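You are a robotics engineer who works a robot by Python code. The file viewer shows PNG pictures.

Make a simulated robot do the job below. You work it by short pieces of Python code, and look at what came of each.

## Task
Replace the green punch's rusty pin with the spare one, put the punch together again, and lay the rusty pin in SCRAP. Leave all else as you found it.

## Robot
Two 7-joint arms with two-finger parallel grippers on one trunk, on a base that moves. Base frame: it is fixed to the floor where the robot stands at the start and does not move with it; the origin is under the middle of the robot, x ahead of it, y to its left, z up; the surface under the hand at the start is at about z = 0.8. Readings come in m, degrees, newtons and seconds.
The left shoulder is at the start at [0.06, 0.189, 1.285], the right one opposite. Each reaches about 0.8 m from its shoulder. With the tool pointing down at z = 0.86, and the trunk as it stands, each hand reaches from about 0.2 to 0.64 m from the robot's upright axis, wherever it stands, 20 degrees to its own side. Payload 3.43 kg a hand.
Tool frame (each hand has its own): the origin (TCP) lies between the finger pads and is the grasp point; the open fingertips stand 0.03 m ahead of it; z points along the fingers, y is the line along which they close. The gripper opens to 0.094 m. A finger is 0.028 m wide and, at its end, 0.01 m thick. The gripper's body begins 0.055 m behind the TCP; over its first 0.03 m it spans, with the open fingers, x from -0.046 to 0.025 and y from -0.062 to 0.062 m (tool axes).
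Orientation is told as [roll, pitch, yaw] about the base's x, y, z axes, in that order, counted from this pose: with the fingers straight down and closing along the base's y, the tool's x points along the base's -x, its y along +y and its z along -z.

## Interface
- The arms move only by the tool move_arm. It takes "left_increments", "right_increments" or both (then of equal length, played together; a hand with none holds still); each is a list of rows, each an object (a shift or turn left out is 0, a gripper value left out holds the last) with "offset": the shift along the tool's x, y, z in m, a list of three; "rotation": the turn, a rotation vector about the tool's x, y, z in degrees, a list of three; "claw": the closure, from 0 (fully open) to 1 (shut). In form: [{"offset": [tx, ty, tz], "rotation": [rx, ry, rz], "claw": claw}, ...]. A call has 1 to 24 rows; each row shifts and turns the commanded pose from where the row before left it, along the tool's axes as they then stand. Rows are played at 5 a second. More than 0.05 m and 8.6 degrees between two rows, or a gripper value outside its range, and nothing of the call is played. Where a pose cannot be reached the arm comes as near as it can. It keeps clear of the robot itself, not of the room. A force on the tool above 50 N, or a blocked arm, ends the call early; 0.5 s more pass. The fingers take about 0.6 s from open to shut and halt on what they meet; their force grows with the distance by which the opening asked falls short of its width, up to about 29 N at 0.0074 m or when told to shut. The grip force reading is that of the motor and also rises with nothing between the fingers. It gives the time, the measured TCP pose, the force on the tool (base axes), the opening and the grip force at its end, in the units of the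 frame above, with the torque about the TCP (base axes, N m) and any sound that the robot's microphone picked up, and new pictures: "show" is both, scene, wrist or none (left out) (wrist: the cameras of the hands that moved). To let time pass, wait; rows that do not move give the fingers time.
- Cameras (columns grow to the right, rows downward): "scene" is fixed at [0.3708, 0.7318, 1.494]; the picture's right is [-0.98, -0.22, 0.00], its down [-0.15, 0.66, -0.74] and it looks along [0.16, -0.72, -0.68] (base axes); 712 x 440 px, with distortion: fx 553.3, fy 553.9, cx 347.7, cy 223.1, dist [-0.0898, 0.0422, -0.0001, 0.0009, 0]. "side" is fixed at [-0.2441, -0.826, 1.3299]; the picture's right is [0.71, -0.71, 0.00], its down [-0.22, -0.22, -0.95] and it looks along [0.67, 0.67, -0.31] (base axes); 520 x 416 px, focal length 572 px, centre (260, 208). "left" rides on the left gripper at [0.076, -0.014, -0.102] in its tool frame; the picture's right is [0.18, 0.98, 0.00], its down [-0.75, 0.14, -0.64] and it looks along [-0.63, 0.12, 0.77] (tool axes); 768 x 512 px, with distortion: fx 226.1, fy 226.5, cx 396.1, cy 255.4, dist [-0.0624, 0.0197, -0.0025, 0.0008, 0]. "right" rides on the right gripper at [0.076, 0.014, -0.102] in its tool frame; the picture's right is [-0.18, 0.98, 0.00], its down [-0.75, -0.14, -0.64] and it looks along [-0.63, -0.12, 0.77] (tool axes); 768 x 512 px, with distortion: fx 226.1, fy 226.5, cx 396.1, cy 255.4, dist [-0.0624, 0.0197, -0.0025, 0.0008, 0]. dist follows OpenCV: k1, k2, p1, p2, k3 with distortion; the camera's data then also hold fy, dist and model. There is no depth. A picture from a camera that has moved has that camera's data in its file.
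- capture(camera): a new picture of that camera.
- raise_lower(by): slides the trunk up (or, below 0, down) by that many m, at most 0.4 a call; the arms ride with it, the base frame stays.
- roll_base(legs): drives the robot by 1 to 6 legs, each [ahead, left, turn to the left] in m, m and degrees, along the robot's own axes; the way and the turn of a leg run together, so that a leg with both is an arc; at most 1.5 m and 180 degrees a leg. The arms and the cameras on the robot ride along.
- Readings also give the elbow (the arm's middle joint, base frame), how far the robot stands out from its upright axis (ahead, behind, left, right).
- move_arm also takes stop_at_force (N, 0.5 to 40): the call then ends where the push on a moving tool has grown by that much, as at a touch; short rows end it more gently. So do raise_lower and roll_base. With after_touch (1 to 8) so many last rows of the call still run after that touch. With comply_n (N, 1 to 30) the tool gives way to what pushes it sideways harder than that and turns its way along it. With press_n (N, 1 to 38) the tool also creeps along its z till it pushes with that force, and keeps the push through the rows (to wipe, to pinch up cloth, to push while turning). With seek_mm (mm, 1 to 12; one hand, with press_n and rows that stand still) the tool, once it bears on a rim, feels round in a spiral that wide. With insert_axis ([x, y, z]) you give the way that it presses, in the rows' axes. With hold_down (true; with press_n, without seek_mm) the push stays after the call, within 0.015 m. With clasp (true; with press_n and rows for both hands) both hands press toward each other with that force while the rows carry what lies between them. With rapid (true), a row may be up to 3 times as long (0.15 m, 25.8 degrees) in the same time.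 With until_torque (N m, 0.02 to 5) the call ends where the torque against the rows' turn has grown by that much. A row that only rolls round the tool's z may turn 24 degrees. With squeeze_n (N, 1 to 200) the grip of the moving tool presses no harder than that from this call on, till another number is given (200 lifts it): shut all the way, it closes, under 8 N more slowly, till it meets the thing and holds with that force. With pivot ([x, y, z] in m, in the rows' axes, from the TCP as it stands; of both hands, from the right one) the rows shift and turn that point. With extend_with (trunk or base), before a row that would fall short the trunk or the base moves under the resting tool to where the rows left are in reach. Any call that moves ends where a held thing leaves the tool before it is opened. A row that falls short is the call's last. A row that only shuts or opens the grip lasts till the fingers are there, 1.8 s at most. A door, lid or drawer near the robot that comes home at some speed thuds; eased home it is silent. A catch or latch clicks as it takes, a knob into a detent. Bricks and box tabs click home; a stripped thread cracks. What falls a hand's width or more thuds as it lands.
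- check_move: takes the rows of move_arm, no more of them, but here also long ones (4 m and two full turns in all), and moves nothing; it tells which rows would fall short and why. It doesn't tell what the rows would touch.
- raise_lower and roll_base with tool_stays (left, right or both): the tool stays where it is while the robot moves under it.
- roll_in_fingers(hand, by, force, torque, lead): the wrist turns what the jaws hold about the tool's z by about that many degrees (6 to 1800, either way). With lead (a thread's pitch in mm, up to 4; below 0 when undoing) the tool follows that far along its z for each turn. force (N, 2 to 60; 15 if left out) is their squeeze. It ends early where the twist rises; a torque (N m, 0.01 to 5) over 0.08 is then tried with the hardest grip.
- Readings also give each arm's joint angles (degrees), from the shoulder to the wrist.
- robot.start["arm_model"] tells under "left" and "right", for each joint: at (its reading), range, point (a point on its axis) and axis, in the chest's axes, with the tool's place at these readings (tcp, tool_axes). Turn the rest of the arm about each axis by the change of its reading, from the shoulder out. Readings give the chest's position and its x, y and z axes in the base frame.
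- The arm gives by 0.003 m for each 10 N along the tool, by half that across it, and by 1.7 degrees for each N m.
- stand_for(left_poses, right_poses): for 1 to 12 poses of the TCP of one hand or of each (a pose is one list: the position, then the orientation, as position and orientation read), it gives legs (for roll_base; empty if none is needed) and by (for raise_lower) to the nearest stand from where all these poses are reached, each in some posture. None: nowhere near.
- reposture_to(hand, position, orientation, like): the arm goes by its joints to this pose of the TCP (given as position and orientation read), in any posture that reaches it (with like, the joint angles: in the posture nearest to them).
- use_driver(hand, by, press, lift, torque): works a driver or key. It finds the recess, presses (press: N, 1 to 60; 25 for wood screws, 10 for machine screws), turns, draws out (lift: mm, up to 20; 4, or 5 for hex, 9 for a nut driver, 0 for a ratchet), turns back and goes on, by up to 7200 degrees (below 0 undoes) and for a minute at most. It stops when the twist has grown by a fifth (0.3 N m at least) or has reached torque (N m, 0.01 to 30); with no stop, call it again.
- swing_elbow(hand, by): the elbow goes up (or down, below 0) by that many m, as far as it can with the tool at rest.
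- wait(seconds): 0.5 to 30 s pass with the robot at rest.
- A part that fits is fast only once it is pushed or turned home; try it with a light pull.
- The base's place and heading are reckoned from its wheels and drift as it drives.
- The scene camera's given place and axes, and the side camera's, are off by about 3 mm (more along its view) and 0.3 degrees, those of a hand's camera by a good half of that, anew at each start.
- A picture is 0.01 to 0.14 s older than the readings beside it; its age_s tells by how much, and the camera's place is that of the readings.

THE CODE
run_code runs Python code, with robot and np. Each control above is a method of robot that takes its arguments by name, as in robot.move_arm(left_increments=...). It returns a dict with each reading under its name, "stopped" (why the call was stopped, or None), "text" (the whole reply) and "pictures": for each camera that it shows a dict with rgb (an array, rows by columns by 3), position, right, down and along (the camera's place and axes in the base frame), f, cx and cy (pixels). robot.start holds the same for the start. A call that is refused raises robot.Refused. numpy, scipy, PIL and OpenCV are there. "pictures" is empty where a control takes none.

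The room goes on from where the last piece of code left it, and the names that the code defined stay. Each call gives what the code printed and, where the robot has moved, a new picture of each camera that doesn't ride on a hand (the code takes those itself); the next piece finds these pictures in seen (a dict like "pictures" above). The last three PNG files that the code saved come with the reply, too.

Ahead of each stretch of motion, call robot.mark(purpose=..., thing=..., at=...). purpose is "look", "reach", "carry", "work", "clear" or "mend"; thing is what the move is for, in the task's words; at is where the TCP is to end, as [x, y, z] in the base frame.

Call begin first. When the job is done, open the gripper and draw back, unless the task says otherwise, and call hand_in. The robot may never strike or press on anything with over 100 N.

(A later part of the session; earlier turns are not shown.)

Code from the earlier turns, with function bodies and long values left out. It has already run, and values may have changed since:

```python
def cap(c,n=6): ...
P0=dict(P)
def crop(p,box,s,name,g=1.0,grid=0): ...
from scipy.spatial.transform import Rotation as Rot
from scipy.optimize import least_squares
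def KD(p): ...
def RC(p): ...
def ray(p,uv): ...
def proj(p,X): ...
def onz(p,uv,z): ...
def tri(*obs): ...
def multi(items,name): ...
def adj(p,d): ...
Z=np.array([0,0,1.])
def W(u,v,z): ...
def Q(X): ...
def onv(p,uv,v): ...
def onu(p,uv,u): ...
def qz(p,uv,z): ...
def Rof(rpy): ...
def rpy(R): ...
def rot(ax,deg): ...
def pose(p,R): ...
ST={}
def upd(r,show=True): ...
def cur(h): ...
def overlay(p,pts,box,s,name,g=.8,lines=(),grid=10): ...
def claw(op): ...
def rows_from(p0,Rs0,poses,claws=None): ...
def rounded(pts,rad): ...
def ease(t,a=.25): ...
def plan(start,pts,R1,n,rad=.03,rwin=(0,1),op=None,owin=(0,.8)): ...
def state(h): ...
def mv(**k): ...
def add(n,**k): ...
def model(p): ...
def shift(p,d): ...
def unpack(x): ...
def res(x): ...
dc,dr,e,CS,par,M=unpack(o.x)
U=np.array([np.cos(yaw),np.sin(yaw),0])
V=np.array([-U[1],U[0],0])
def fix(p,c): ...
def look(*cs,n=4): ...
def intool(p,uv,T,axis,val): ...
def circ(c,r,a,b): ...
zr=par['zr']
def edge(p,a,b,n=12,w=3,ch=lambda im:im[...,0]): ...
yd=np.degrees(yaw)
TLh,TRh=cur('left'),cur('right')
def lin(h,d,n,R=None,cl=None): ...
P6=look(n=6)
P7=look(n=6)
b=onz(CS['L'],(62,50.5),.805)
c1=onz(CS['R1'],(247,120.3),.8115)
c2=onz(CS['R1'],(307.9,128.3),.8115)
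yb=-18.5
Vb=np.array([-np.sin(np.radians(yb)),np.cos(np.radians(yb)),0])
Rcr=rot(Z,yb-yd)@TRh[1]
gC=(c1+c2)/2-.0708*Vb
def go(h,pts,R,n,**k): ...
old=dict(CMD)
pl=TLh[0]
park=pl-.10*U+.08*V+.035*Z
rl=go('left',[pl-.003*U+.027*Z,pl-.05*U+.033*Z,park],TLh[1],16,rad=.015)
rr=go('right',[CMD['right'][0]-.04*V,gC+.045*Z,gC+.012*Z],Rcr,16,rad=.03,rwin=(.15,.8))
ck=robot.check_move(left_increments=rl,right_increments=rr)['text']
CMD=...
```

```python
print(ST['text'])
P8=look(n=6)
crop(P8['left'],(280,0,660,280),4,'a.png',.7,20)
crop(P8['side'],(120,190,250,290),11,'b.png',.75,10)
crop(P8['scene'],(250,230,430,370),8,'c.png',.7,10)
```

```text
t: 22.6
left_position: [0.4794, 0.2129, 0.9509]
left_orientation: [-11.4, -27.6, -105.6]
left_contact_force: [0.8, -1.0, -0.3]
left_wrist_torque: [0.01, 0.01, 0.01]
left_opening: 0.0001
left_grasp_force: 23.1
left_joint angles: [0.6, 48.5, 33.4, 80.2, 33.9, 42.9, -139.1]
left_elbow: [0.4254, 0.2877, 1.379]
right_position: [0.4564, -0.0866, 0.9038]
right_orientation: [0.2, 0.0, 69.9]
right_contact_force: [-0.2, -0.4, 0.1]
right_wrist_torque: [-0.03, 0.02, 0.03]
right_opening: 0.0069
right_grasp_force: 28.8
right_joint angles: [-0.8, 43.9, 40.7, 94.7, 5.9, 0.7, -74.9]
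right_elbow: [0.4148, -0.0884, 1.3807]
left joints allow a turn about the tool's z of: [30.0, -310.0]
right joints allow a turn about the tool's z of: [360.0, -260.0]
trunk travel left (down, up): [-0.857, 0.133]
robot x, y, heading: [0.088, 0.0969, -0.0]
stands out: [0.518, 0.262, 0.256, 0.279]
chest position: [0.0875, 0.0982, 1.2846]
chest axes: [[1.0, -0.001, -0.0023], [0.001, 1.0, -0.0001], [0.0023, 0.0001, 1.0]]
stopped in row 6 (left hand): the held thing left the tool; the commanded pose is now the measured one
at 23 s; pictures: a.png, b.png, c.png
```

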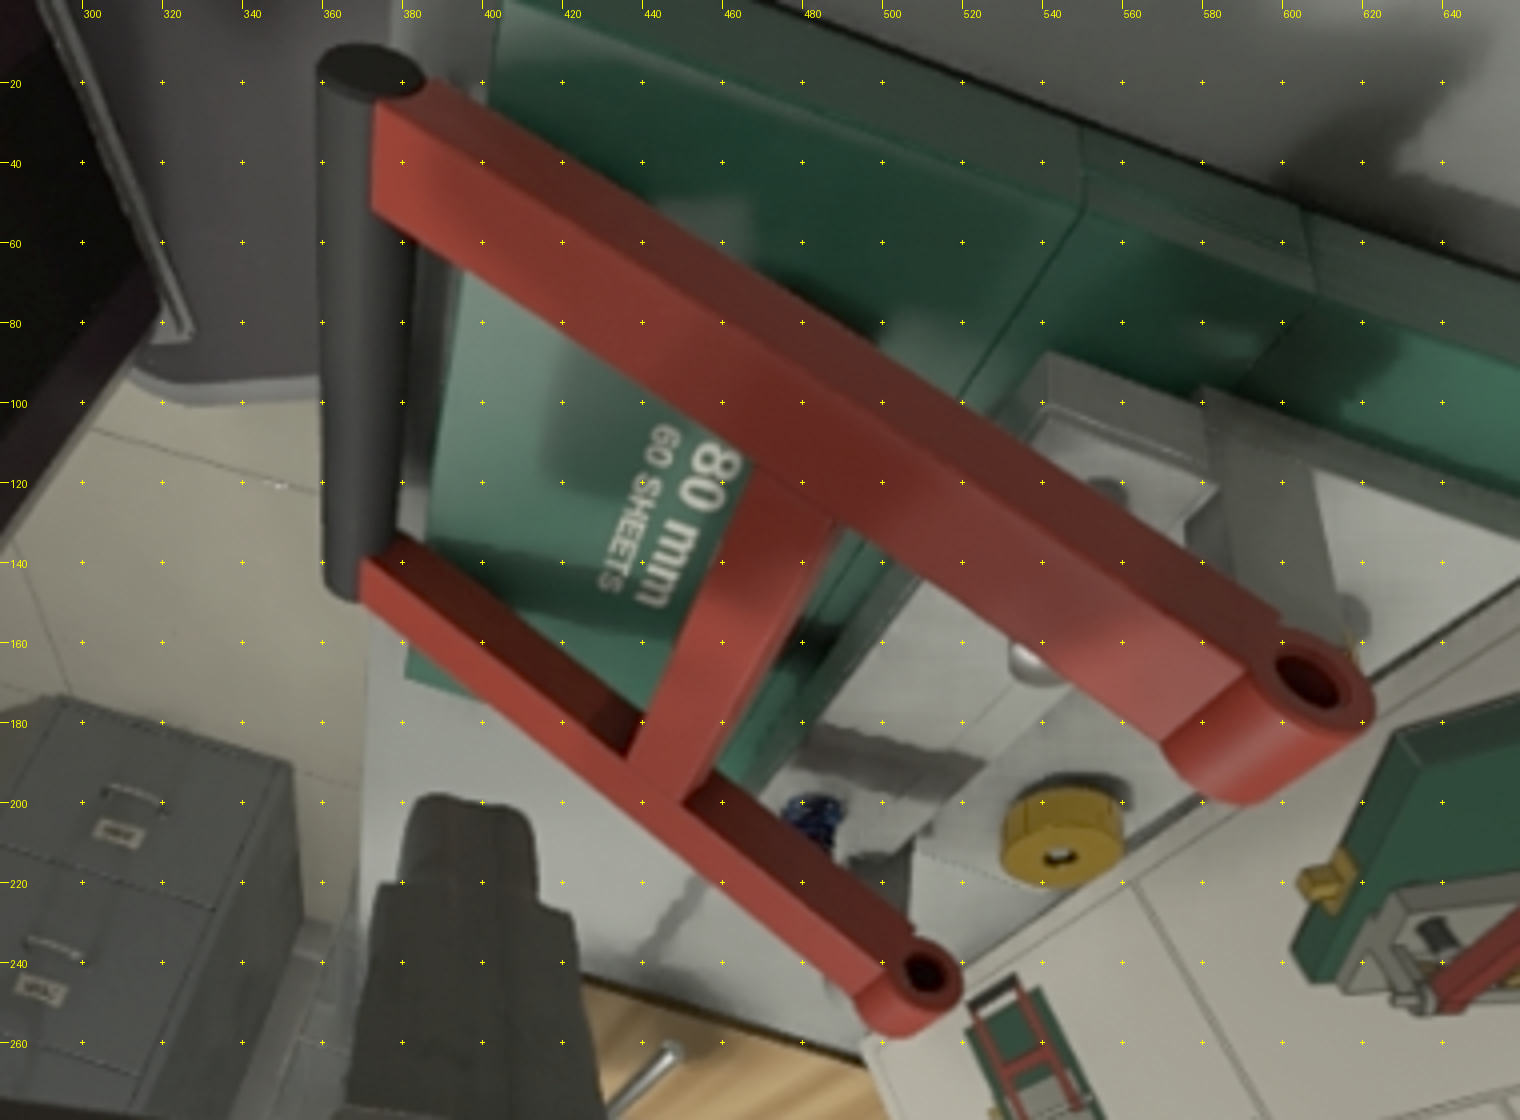

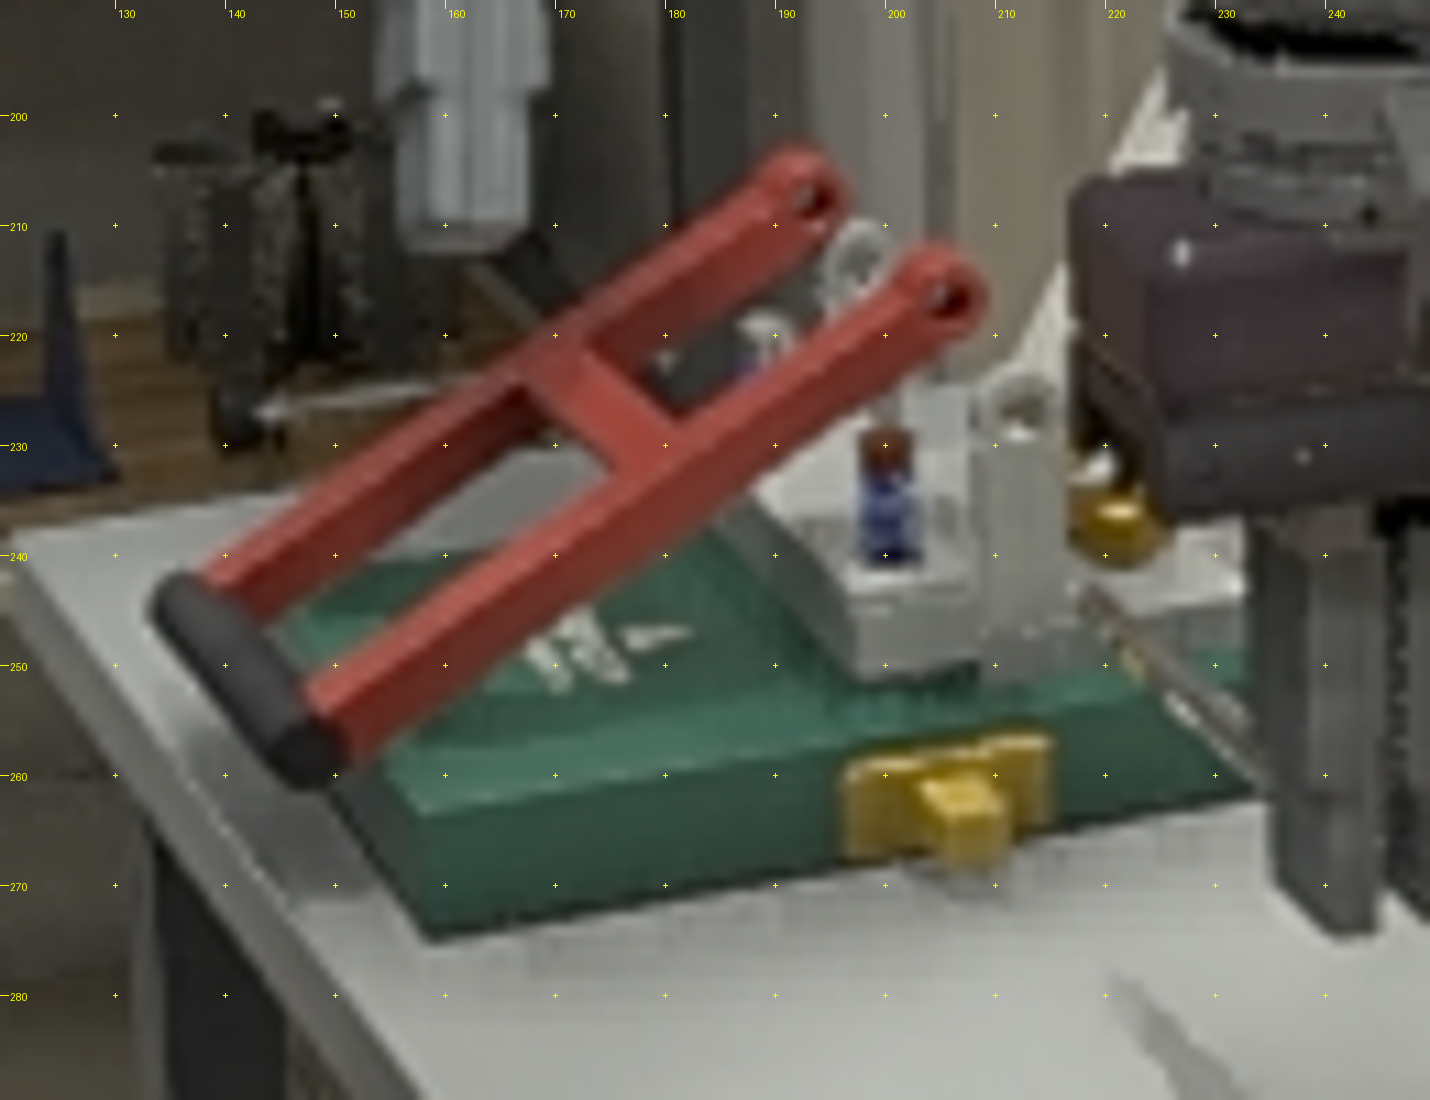

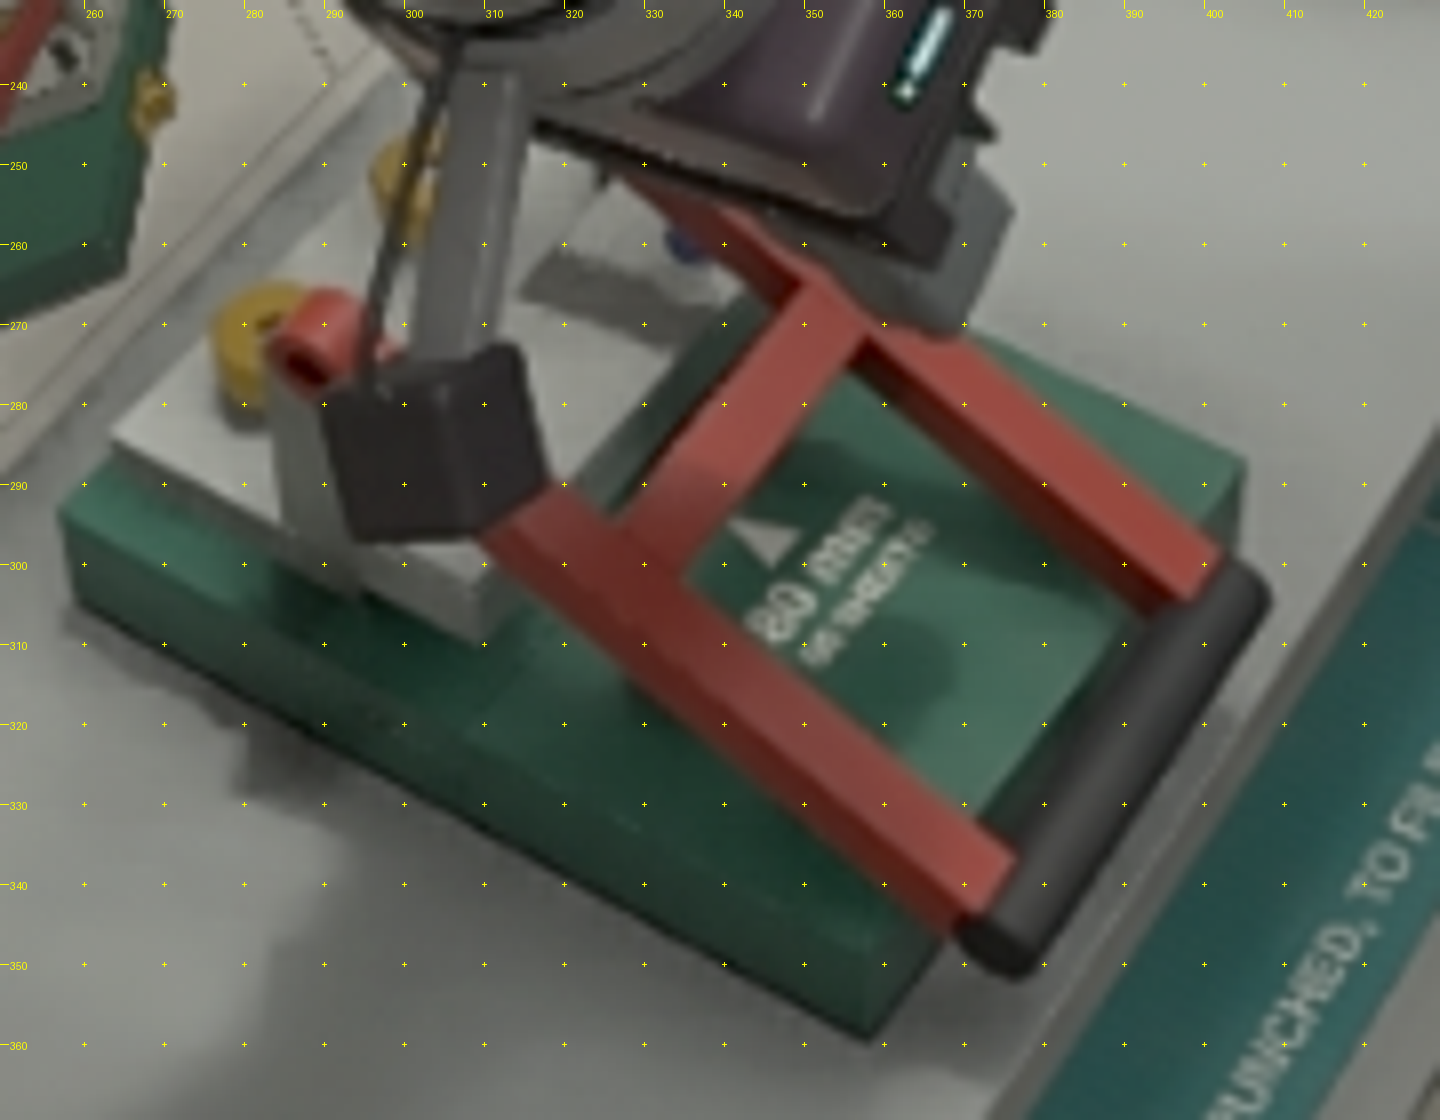

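```python
# lever frame: x from handle to eyes, y left, z top normal; origin on the eye axis
LV={}
for sd,sg in(('L',1),('R',-1)):
    LV['xF'+sd]=[-.0761,sg*.0333,.0069];LV['xB'+sd]=[-.0607,sg*.0333,.0069];LV['h'+sd]=[-.1606,sg*.0473,.0007]
    LV['eo'+sd]=[0,sg*.0473,0];LV['ei'+sd]=[0,sg*.0333,0]
B=np.array([U,V,Z]).T
Thome=(W(0,0,zr),rot(V,10.5)@B)
def fitlever(ob,init):
    def f(x):
        R=Rot.from_rotvec(x[3:]).as_matrix()@init[1];p=init[0]+x[:3]
        return np.concatenate([(proj(c,[p+R@LV[n] for n in d])-list(d.values())).ravel() for c,d in ob])
    o=least_squares(f,np.zeros(6),x_scale=1e-2,loss='soft_l1');R=Rot.from_rotvec(o.x[3:]).as_matrix()@init[1];p=init[0]+o.x[:3]
    print('res',o.fun.round(1));print('Q',Q(p)*1000,'roll,pitch,yaw',Rot.from_matrix(B.T@R).as_euler('xyz',degrees=True));return p,R
T8=fitlever([(P8['left'],dict(hL=(372,17.3),xFR=(436.3,189.5),xBR=(450,200.3),xFL=(467.5,113.7),eoL=(606.5,169.7),eiR=(510.7,242.8))),
 (P8['side'],dict(hR=(147,257),eoR=(205.5,216.3),eiL=(193,207),xBL=(173,220.5),xFL=(167,224))),
 (P8['scene'],dict(hL=(374,347.7),xFR=(358,271.7),xBR=(350,264.7),xFL=(334.8,302.3),xBL=(326,294.7),eoL=(287.5,275.5)))],Thome)
for n in LV: print(n,(Q(T8[0]+T8[1]@LV[n])*1000).round(1))
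for s in (0,-.01,-.02,-.03,-.04,-.14,-.15):
    print(s,[(Q(T8[0]+T8[1]@[s,b,-.009])*1000).round(1) for b in(.0473,.0333,-.0333,-.0473)])
print(robot.capture(camera='side')['text'][:20])
multi([(P0['side'],(135,225,245,280),7,0.8,10),(P8['side'],(135,225,245,280),7,0.8,10)],'a.png')
```

```text
res [ 0.5 -0.1 -1.7 -0.2 -1.3  0.2 -1.4  1.8  1.1 -0.   0.8  0.   0.6  1.   0.6  0.9  0.8  1.1 -1.2 -0.2 -0.6 -0.1 -0.9  0.4  0.1  0.1  0.3  0.6 -0.1
 -0.4  0.5  0.2 -0.4  0.5]
Q [ -7.8606  16.9873 903.7796] roll,pitch,yaw [ -1.0803 -27.6374   2.744 ]
xFL [-79.7  47.  874. ]
xBL [-66.1  47.7 881.2]
hL [-152.1   57.4  829.1]
eoL [ -9.7  64.2 903. ]
eiL [ -9.2  50.3 903.2]
xFR [-77.1 -19.5 875.1]
xBR [-63.5 -18.9 882.3]
hR [-148.4  -37.1  830.7]
eoR [ -6.  -30.3 904.6]
eiR [ -6.6 -16.3 904.3]
0 [array([ -5.5,  64.3, 895. ]), array([ -5. ,  50.3, 895.3]), array([ -2.4, -16.3, 896.4]), array([ -1.8, -30.2, 896.6])]
-0.01 [array([-14.4,  63.9, 890.4]), array([-13.8,  49.9, 890.6]), array([-11.2, -16.7, 891.7]), array([-10.7, -30.7, 892. ])]
-0.02 [array([-23.2,  63.4, 885.7]), array([-22.7,  49.4, 886. ]), array([-20.1, -17.1, 887.1]), array([-19.5, -31.1, 887.3])]
-0.03 [array([-32.1,  63. , 881.1]), array([-31.5,  49. , 881.3]), array([-28.9, -17.5, 882.4]), array([-28.4, -31.5, 882.7])]
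-0.04 [array([-40.9,  62.6, 876.5]), array([-40.4,  48.6, 876.7]), array([-37.8, -17.9, 877.8]), array([-37.2, -31.9, 878. ])]
-0.14 [array([-129.4,   58.3,  830.1]), array([-128.9,   44.4,  830.3]), array([-126.3,  -22.2,  831.4]), array([-125.7,  -36.2,  831.7])]
-0.15 [array([-138.3,   57.9,  825.4]), array([-137.7,   43.9,  825.7]), array([-135.1,  -22.6,  826.8]), array([-134.6,  -36.6,  827. ])]
taken
at 23 s; pictures: a.png
```

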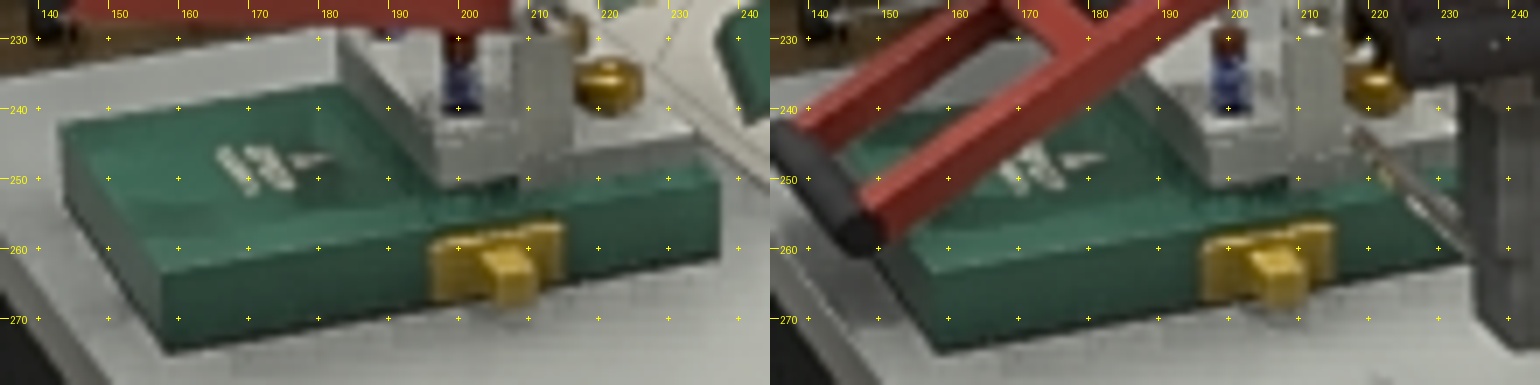

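```python
CMD={'left':cur('left'),'right':cur('right')}
Rrel=B.T@rot(U,-22)@Rof([0,0,yd-90])
prel=np.array([-.0684,0.001,.0069])-.012*Rrel[:,2]
Rg=T8[1]@Rrel; pg=T8[0]+T8[1]@prel
pre=pg-.032*Rg[:,2]
print(Q(pg)*1000,Q(pre)*1000,rpy(Rg))
old=dict(CMD)
rl=go('left',[pre],Rg,9,op=(0.005,.034))
ck=robot.check_move(left_increments=rl)['text'];print(ck)
if 'every row' in ck:
    robot.mark(purpose='mend',thing="punch's lever",at=pg.tolist())
    mv(left_increments=rl+[{}])
    P9=look()
    overlay(P9['left'],[T8[0]+T8[1]@LV[n] for n in LV],(200,80,600,290),4,'a.png',.7,grid=20)
else: CMD=old
```

```text
[-76.9689  19.516  887.9254] [-91.2096  31.3925 914.0051] [  29.6475  -20.3217 -119.1226]
max step 0.0063 5.66
left hand would fall short: row 7, 8 (row 7: joint 3, 7 at its end (1 is at the shoulder); short by 0.006 m and 6.0 degrees; another posture of the arm reaches the last pose; with extend_with the robot looks for a place from which the rows are in reach)
at 23 s; pictures: scene, side
```

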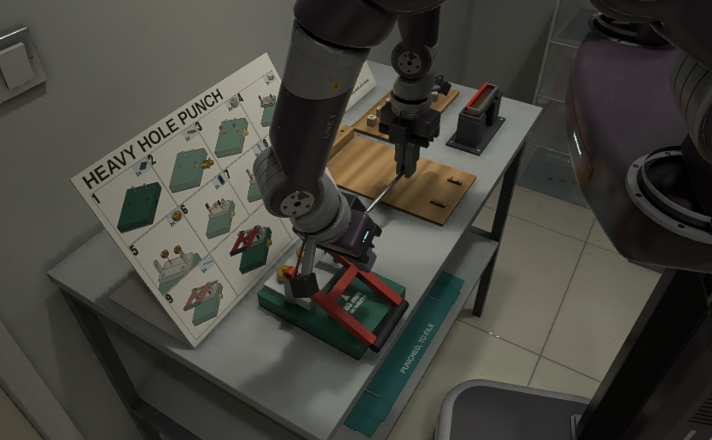

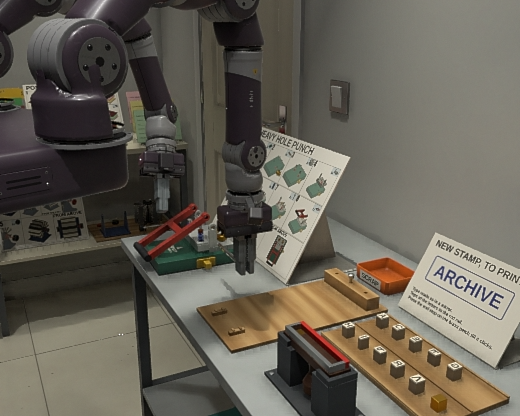

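```python
AM=robot.start['arm_model']
def fk(h,q,dz=0,pts=False):
    m=AM[h];R=np.eye(3);t=np.zeros(3);js=[]
    for i in range(7):
        a=np.array(m['axis'][i]);p=np.array(m['point'][i]);js.append(R@p+t);Ri=rot(a,q[i]-m['at'][i])
        t=t+R@(p-Ri@p);R=R@Ri
    Cx=np.array(ST['chest axes']).T;c=np.array(ST['chest position'])+dz*Z
    if pts: return np.array([Cx@j+c for j in js])
    return Cx@(R@m['tcp']+t)+c,Cx@R@np.array(m['tool_axes']).T
def ik(h,p,R,q0,j3,dz=0):
    def f(x):
        q=np.r_[x[:2],j3,x[2:]];a,Rb=fk(h,q,dz);return np.r_[(a-p)*1000,np.degrees(Rot.from_matrix(R.T@Rb).as_rotvec())*3]
    o=least_squares(f,np.delete(np.array(q0,float),2));return np.r_[o.x[:2],j3,o.x[2:]],o.cost
a,b=fk('left',ST['left_joint angles']);print(a,rpy(b),ST['left_position'])
for dz in(0,-.1,-.15):
  for tilt in(22,15):
    Rr=B.T@rot(U,-tilt)@Rof([0,0,yd-90])
    for j3 in(10,35,60,85):
        q,c=ik('left',pg,T8[1]@Rr,ST['left_joint angles'],j3,dz);q2,c2=ik('left',Thome[0]+Thome[1]@prel,Thome[1]@Rr,ST['left_joint angles'],j3,dz)
        print(dz,tilt,q.round(0),round(c,1),q2.round(0),round(c2,1))
```

```text
[0.4792 0.2116 0.9528] [ -11.2388  -27.401  -105.6507] [0.4794, 0.2129, 0.9509]
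0 22 [   6.   71.   10.  109.  125.   40. -247.] 0.0 [  -4.   67.   10.   85.   30.   38. -132.] 0.0
0 22 [   6.   58.   35.   93.  120.   38. -241.] 0.0 [  -4.   55.   35.   67.   28.   42. -128.] 0.0
0 22 [   6.   45.   60.   73.  111.   35. -230.] 0.0 [  -4.   46.   60.   44.   24.   50. -123.] 0.0
0 22 [   6.   33.   85.   50.   97.   32. -213.] 0.0 [  -4.   43.   85.    8.   21.   62. -117.] 0.0
0 15 [   2.   70.   10.  113.  141.   40. -257.] 0.0 [  -7.   65.   10.   88.   23.   33. -123.] 0.0
0 15 [   2.   56.   35.   97.  137.   37. -252.] 0.0 [  -7.   53.   35.   70.   20.   37. -120.] 0.0
0 15 [   2.   43.   60.   78.  129.   32. -243.] 0.0 [  -7.   43.   60.   47.   18.   45. -116.] 0.0
0 15 [   2.   30.   85.   55.  114.   27. -225.] 0.0 [  -7.   40.   85.   13.   15.   57. -112.] 0.0
-0.1 22 [   6.   52.   10.  122.  118.   37. -238.] 0.0 [  -4.   50.   10.   94.   26.   45. -126.] 0.0
-0.1 22 [   6.   38.   35.  106.  112.   35. -231.] 0.0 [  -4.   38.   35.   77.   24.   49. -124.] 0.0
-0.1 22 [   6.   23.   60.   88.  101.   33. -218.] 0.0 [  -4.   27.   60.   55.   22.   56. -120.] 0.0
-0.1 22 [   6.    8.   85.   68.   85.   32. -199.] 0.0 [  -4.   20.   85.   26.   20.   66. -115.] 0.0
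-0.1 15 [   2.   50.   10.  125.  134.   35. -249.] 0.0 [  -7.   49.   10.   96.   19.   40. -118.] 0.0
-0.1 15 [   2.   36.   35.  109.  129.   32. -243.] 0.0 [  -7.   36.   35.   79.   18.   45. -116.] 0.0
-0.1 15 [   2.   20.   60.   92.  117.   28. -229.] 0.0 [  -7.   25.   60.   58.   16.   52. -113.] 0.0
-0.1 15 [   2.    5.   85.   73.   97.   25. -207.] 0.0 [  -7.   18.   85.   29.   14.   62. -110.] 0.0
-0.15 22 [   6.   42.   10.  125.  110.   34. -229.] 0.0 [  -4.   43.   10.   96.   24.   50. -123.] 0.0
-0.15 22 [   6.   27.   35.  110.  103.   33. -220.] 0.0 [  -4.   31.   35.   79.   23.   54. -121.] 0.0
-0.15 22 [   6.   12.   60.   93.   91.   32. -206.] 0.0 [  -4.   20.   60.   58.   21.   61. -118.] 0.0
-0.15 22 [   6.   -4.   85.   73.   75.   33. -187.] 0.0 [  -4.   12.   85.   29.   19.   71. -114.] 0.0
-0.15 15 [   2.   40.   10.  129.  127.   31. -240.] 0.0 [  -7.   41.   10.   98.   17.   46. -115.] 0.0
-0.15 15 [   2.   25.   35.  113.  119.   28. -231.] 0.0 [  -7.   29.   35.   81.   16.   50. -114.] 0.0
-0.15 15 [   2.    9.   60.   96.  104.   25. -215.] 0.0 [  -7.   18.   60.   60.   15.   57. -111.] 0.0
-0.15 15 [   2.   -8.   85.   77.   81.   25. -189.] 0.0 [  -7.    9.   85.   32.   13.   68. -108.] 0.0
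at 23 s; pictures: none, as the robot has not moved
```

```python
Rrel=B.T@rot(U,-25)@Rof([0,0,yd-90])
prel=np.array([-.0684,0.001,.0069])-.0125*Rrel[:,2]
Rg=T8[1]@Rrel; pg=T8[0]+T8[1]@prel
pre=pg-.034*Rg[:,2]
q0=np.array(ST['left_joint angles']);q1,c=ik('left',pre,Rg,[6,58,35,93,-60,-38,-61],36);print(q1.round(0),c)
for j3 in (20,35,50):
  for pp in (Thome[0]+Thome[1]@prel,Thome[0]+Thome[1]@prel+.03*Z,park): print(ik('left',pp,Thome[1]@Rrel,[0,55,35,67,-150,-42,50],j3)[0].round(0))
def wristpath(h,p0,p1,q0,q1,n,arch=0):
    out=[];q=q0.copy()
    for f in ease(np.arange(1,n+1)/n):
        qq=q0+(q1-q0)*f;p=p0+(p1-p0)*f+arch*np.sin(np.pi*f)*Z
        def g(x): qq[[0,1,3]]=x;return (fk(h,qq)[0]-p)*1000
        o=least_squares(g,qq[[0,1,3]]);qq[[0,1,3]]=o.x;out.append((p,fk(h,qq)[1]))
    return out
ps=wristpath('left',CMD['left'][0],pre,q0,q1,14,.006)
ps=[(p,Rot.from_matrix(R).as_matrix()) for p,R in ps];ps[-1]=(pre,Rg)
for p,R in ps: print((T8[1].T@(p+.03*R[:,2]-T8[0])*1000).round(0),rpy(R).round(0))
rl=rows_from(*CMD['left'],ps,[claw(min(.034,.006+.004*i)) for i in range(len(ps))])
print(max(np.linalg.norm(r['rotation']) for r in rl))
print(robot.check_move(left_increments=rl)['text'])
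print(robot.check_move(left_increments=rl+rows_from(pre,Rg,[(pg,Rg),(pg+.04*Z,Rg),(Thome[0]+Thome[1]@prel+.03*Z,Thome[1]@Rrel),(Thome[0]+Thome[1]@prel,Thome[1]@Rrel)]))['text'])
```

```text
[ 11.  53.  36.  96. -70. -39. -57.] 4.080822030101472e-26
[  -3.   63.   20.   78. -148.  -42.   47.]
[  -3.   58.   20.   81. -149.  -43.   48.]
[  14.   52.   20.   97. -155.  -37.   34.]
[  -3.   56.   35.   66. -150.  -45.   49.]
[  -3.   51.   35.   70. -151.  -46.   50.]
[  14.   44.   35.   86. -157.  -40.   36.]
[  -3.   50.   50.   53. -152.  -49.   52.]
[  -3.   44.   50.   57. -153.  -50.   53.]
[  14.   37.   50.   75. -158.  -43.   38.]
[-76. -15.  62.] [ -11.  -26. -106.]
[-76. -12.  61.] [ -11.  -22. -109.]
[-77.  -7.  59.] [  -9.  -15. -114.]
[-77.  -1.  56.] [  -7.   -8. -119.]
[-75.   4.  52.] [  -4.   -2. -123.]
[-74.   8.  48.] [  -1.    1. -126.]
[-73.  10.  44.] [   4.    2. -127.]
[-72.  11.  40.] [   9.    2. -127.]
[-71.  11.  35.] [  14.   -2. -126.]
[-70.  10.  31.] [  19.   -7. -124.]
[-69.   9.  27.] [  24.  -13. -122.]
[-69.   9.  24.] [  28.  -18. -121.]
[-69.   8.  22.] [  30.  -22. -121.]
[-68.   8.  22.] [  30.  -23. -121.]
8.906382331823163
every row is in reach
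every row is in reach
at 23 s; pictures: scene, side
```

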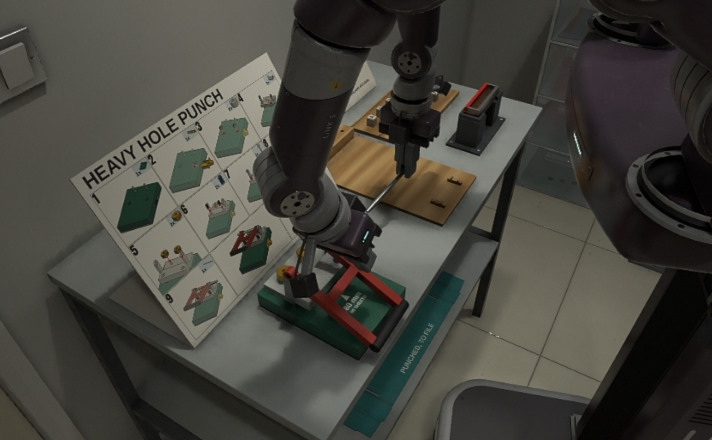

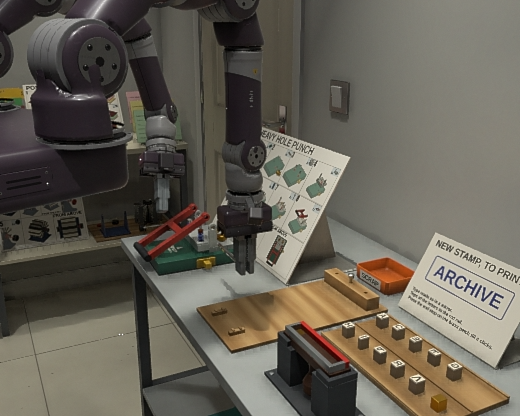

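```python
ps=wristpath('left',CMD['left'][0],pre,q0,q1,16,.01)
ps=[(p,Rot.from_matrix(R).as_matrix()) for p,R in ps];ps[-1]=(pre,Rg)
rl=rows_from(*CMD['left'],ps,[claw(min(.034,.012+.004*i)) for i in range(len(ps))]);CMD['left']=(pre,Rg)
robot.mark(purpose='mend',thing="punch's lever",at=pg.tolist())
mv(left_increments=rl+[{}])
print(Q(pre)*1000,rpy(Rg))
P9=look()
overlay(P9['left'],[T8[0]+T8[1]@LV[n] for n in LV],(200,90,560,270),4.4,'a.png',.7,grid=20)
print({n:proj(P9['left'],T8[0]+T8[1]@LV[n])[0].round(1) for n in LV})
```

```text
t 26.2 stopped: None ["left joints allow a turn about the tool's z of: [150.0, -230.0]"]
left Q [-90.6  32.6 915.4] rpy [30.0, -22.8, -120.4] F [ 0.3  0.4 -0.1] T [0.02 0.02 0.03] op 0.0351 gf 0.1 j [10.5, 62.5, 16.9, 108.9, -64.9, -39.9, -62.5]
right Q [ -16.1 -277.2  903.1] rpy [0.2, 0.0, 69.8] F [-0.1 -0.8  0.6] T [-0.03 -0.    0.01] op 0.0069 gf 29.0 j [-0.7, 43.7, 41.2, 94.5, 6.1, 0.8, -75.1]
[-91.9589  34.5542 915.1455] [  30.2412  -22.9214 -120.7332]
{'xFL': array([389.4, 170.5]), 'xBL': array([414.4, 175.3]), 'hL': array([237. , 113.8]), 'eoL': array([517.8, 169.8]), 'eiL': array([504.3, 185.5]), 'xFR': array([378.3, 228.4]), 'xBR': array([395.9, 231.2]), 'hR': array([284.4, 215.8]), 'eoR': array([455.5, 242.5]), 'eiR': array([461.6, 235.4])}
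at 26 s; pictures: scene, side, a.png
```

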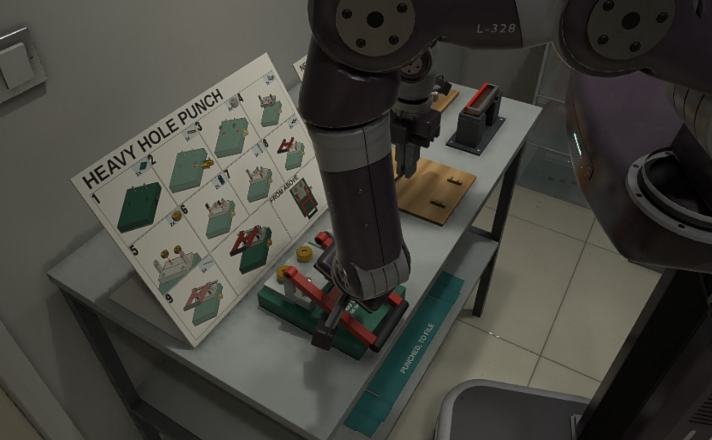

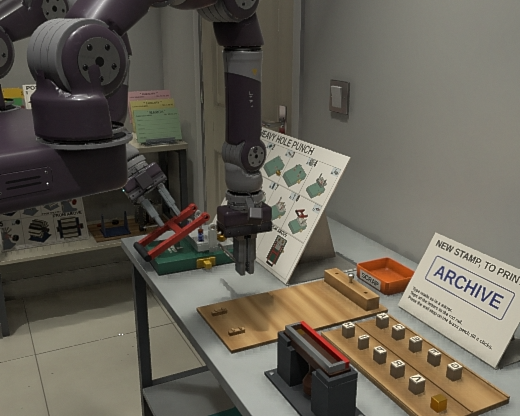

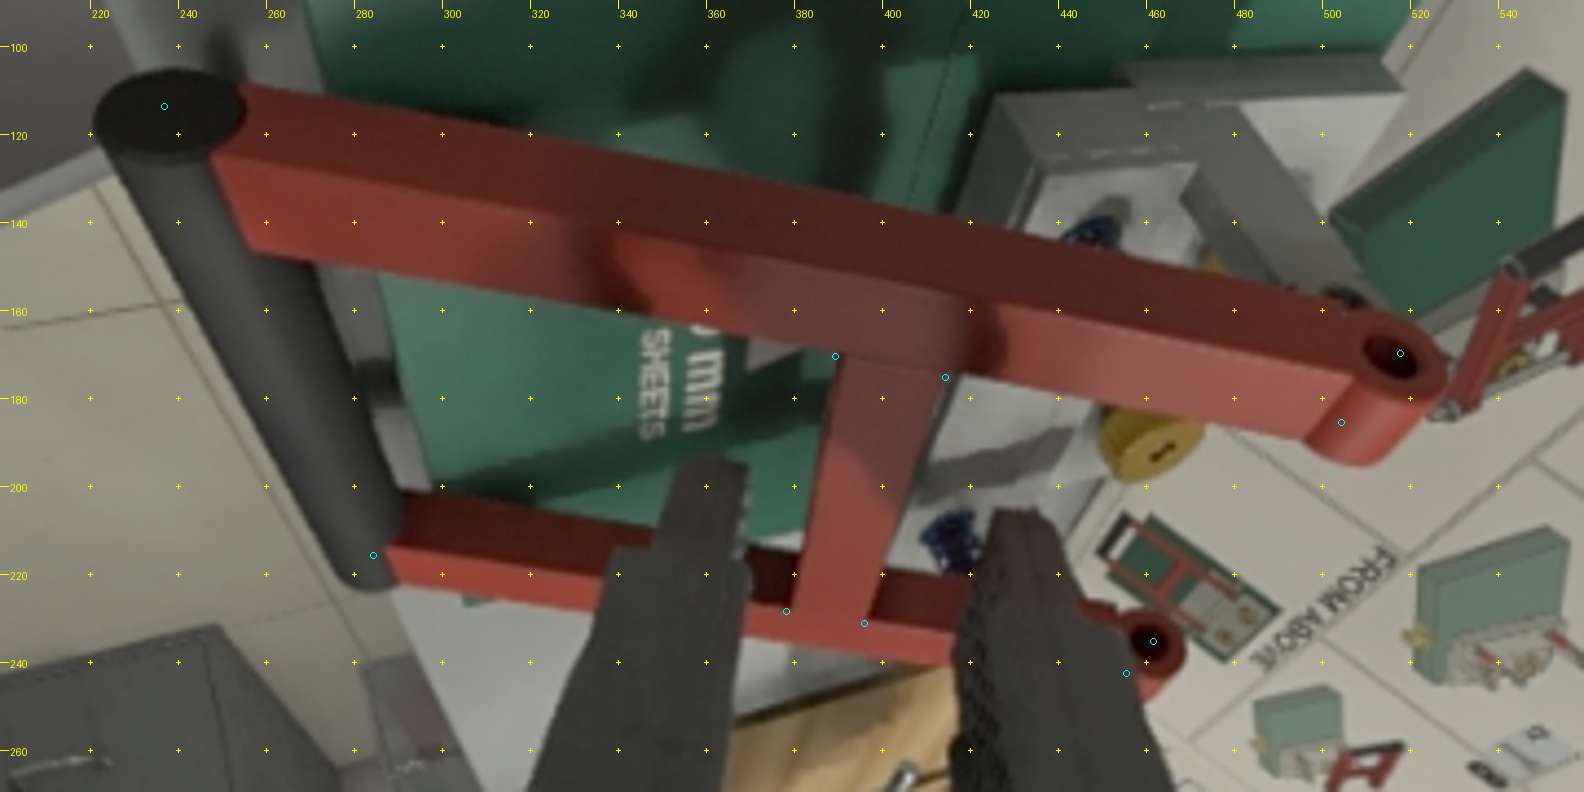

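```python
TL=cur('left');n8=T8[1][:,2];top=T8[0]+.0069*n8
def onplane(p,uv,P_,n): o,d=ray(p,uv);return o+d*((P_-o)@n)/(d@n)
cs=np.array([TL[1].T@(onplane(P9['left'],uv,top,n8)-TL[0]) for uv in[(391.3,169.7),(415.7,174),(379.5,228),(396.3,230.5)]]);print(cs*1000,cs.mean(0)*1000)
print(intool(P9['left'],(369.3,195),TL,2,.03),intool(P9['left'],(424.8,205),TL,2,.03))
c=cs.mean(0);d=np.array([c[0]+.0005,c[1]-.001,c[2]-.0125]);print(d*1000)
tgt=CMD['left'][0]+Rg@d
rl=go('left',[tgt],Rg,7,op=(.034,.024),owin=(.3,1))
mv(left_increments=rl+[{},{'claw':1},{},{},{}])
P10=look()
crop(P10['left'],(160,100,600,300),3.6,'a.png',.7,20)
```

```text
[[ 31.6046  -7.7146  31.4336]
 [ 31.8307   7.169   31.2758]
 [-28.8925  -7.9635  59.3121]
 [-28.6366   6.6272  59.1416]] [ 1.4766 -0.4705 45.2908]
[ 13.7889 -18.743   30.    ] [13.5157 17.6574 30.    ]
[ 1.9766 -1.4705 32.7908]
max step 0.0063 0.0
t 29.1 stopped: None ["left joints allow a turn about the tool's z of: [150.0, -230.0]"]
left Q [-79.   21.5 889. ] rpy [30.1, -22.6, -120.7] F [ 0.3  0.3 -0.8] T [-0.05  0.01 -0.01] op 0.0146 gf 29.1 j [7.6, 67.6, 17.2, 103.4, -62.2, -40.3, -62.4]
right Q [ -16.  -277.2  903.1] rpy [0.2, 0.0, 69.8] F [-0.   0.3 -0.3] T [-0.03  0.01  0.01] op 0.0069 gf 29.5 j [-0.7, 43.7, 41.2, 94.5, 6.1, 0.8, -75.1]
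at 29 s; pictures: scene, side, a.png
```

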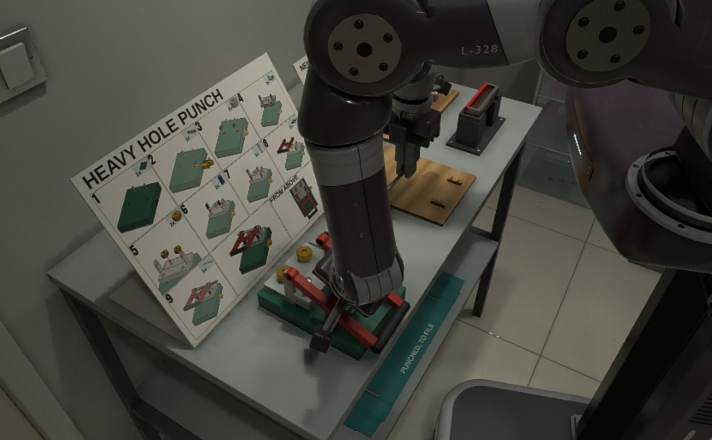

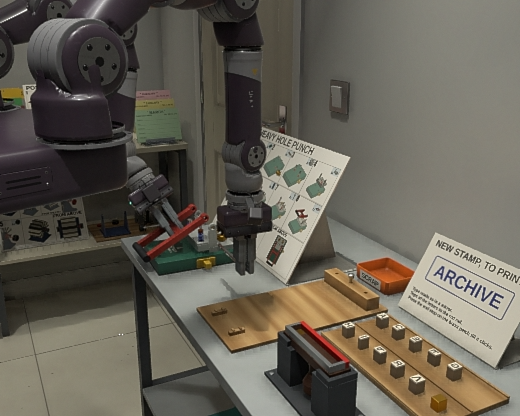

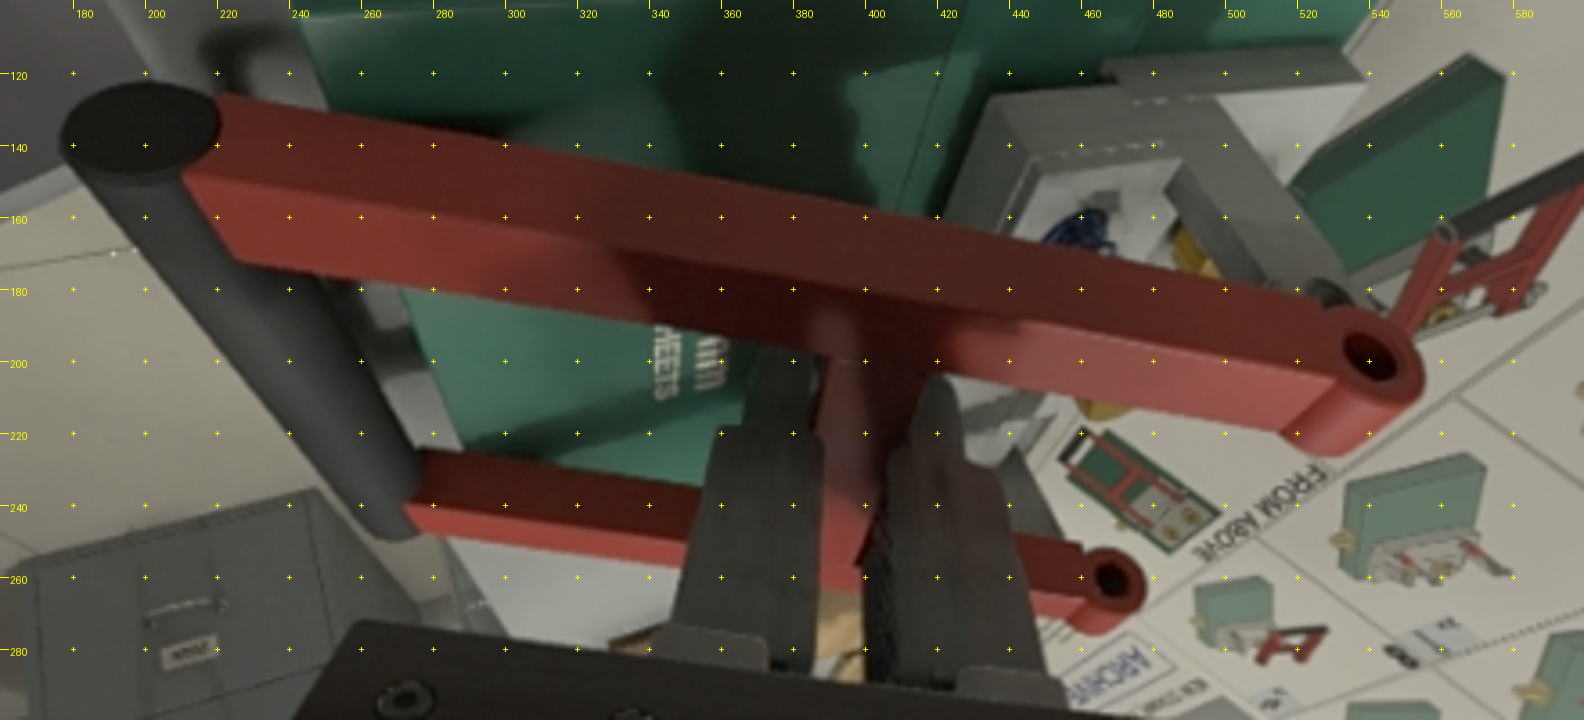

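```python
robot.mark(purpose='mend',thing="punch's lever",at=(CMD['left'][0]+.008*Z).tolist())
mv(left_increments=lin('left',[0,0,.008],4)+[{},{}],stop_at_force=14)
P11=look()
crop(P11['left'],(160,100,600,300),3.6,'a.png',.7,20)
```

```text
t 30.5 stopped: None ["left joints allow a turn about the tool's z of: [150.0, -230.0]"]
left Q [-77.4  21.5 898.2] rpy [30.1, -22.5, -120.7] F [ 0.6 -0.3 -0.8] T [ 0.02 -0.05 -0.03] op 0.0146 gf 29.1 j [7.5, 65.9, 17.3, 104.8, -62.3, -40.2, -62.2]
right Q [ -16.  -277.2  903.1] rpy [0.2, 0.0, 69.8] F [-0.1 -0.5  0.3] T [-0.04  0.03 -0.02] op 0.0069 gf 28.7 j [-0.7, 43.7, 41.2, 94.5, 6.1, 0.8, -75.1]
at 31 s; pictures: scene, side, a.png
```

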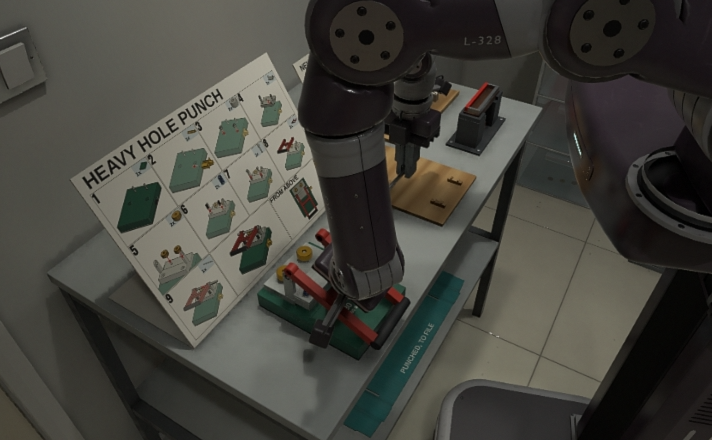

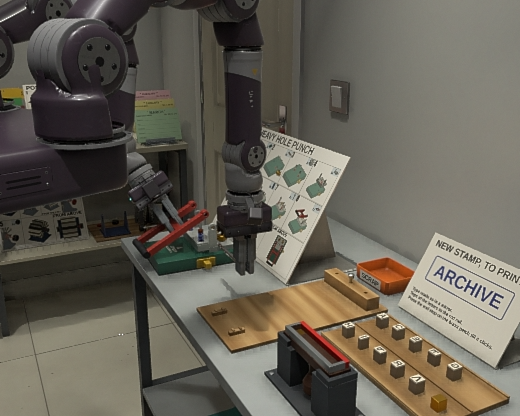

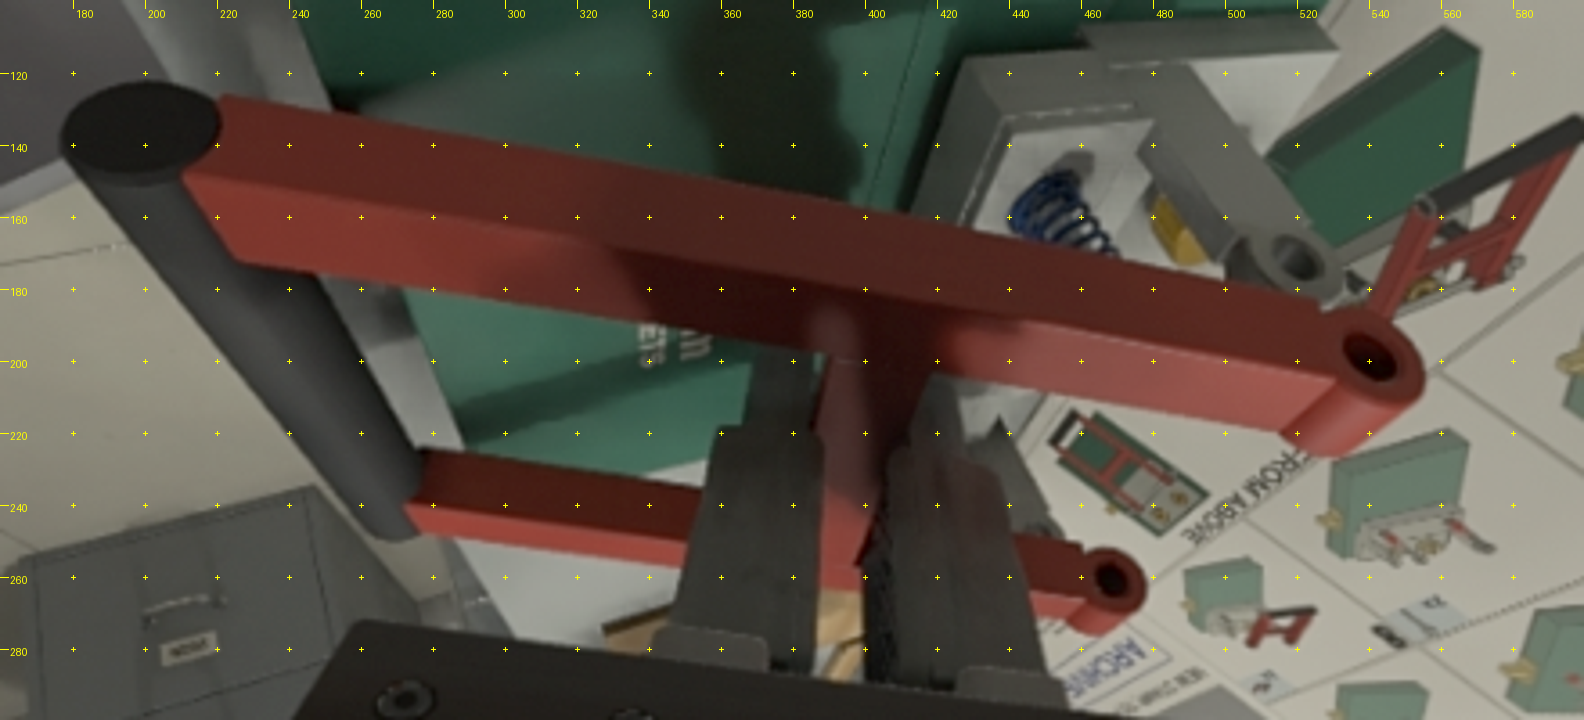

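```python
old=dict(CMD)
Rpark=B@Rrel
park=W(-.165,.095,.95)
rl=go('left',[CMD['left'][0]+.03*Z-.015*U,park],Rpark,14,rad=.02,rwin=(.15,1))
rr=go('right',[gC+.045*Z,gC+.012*Z],Rcr,14,rad=.03,rwin=(0,.8))
ck=robot.check_move(left_increments=rl,right_increments=rr)['text'];print(ck)
if 'every row' in ck:
    robot.mark(purpose='carry',thing="hinge rod and lever",at=gC.tolist())
    mv(left_increments=rl,right_increments=rr)
    print(Q(park)*1000,Q(gC)*1000)
    P12=look()
    multi([(P12['side'],(195,285,285,360),9,0.8,10),(P12['scene'],(410,150,490,230),9,0.8,10)],'a.png')
    overlay(P12['right'],[c1,c2],(300,150,520,310),6,'b.png',.7)
    crop(P12['left'],(340,120,660,310),5,'c.png',.7,10)
else: CMD=old
```

```text
max step 0.0128 3.11
max step 0.0165 0.18
every row is in reach
t 33.6 stopped: None ["left joints allow a turn about the tool's z of: [180.0, -160.0]", "right joints allow a turn about the tool's z of: [270.0, -70.0]"]
left Q [-165.8   94.5  950.5] rpy [0.5, -25.0, -110.7] F [-0.9 -0.  -1.8] T [ 0.02 -0.06  0.02] op 0.0146 gf 28.9 j [18.4, 61.4, 1.1, 114.2, -133.1, -27.2, 4.6]
right Q [ -75.2 -414.1  850.4] rpy [0.3, -0.1, 71.3] F [-0.4  0.2 -0.1] T [-0.05  0.02  0.01] op 0.0069 gf 28.6 j [26.4, 53.4, 45.4, 98.6, -0.3, -17.1, -97.5]
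[-165.   95.  950.] [ -72.9734 -412.745   838.3   ]
Traceback (most recent call last):
  File "code35", line 14, in <module>
    overlay(P12['right'],[c1,c2],(300,150,520,310),6,'b.png',.7)
    ~~~~~~~^^^^^^^^^^^^^^^^^^^^^^^^^^^^^^^^^^^^^^^^^^^^^^^^^^^^^
  File "code9", line 17, in overlay
    for x,y in f(pts): d.ellipse([x-3,y-3,x+3,y+3],outline='cyan')
               ~^^^^^
  File "code9", line 15, in <lambda>
    f=lambda X:[((u+.5-box[0])*s,(v+.5-box[1])*s) for u,v in proj(p,X)]
                                                             ~~~~^^^^^
  File "code3", line 16, in proj
    K,D=KD(p); X=np.atleast_2d(np.array(X,float))
                               ~~~~~~~~^^^^^^^^^
ValueError: setting an array element with a sequence. The requested array has an inhomogeneous shape after 1 dimensions. The detected shape was (2,) + inhomogeneous part.
at 34 s; pictures: scene, side, a.png
```

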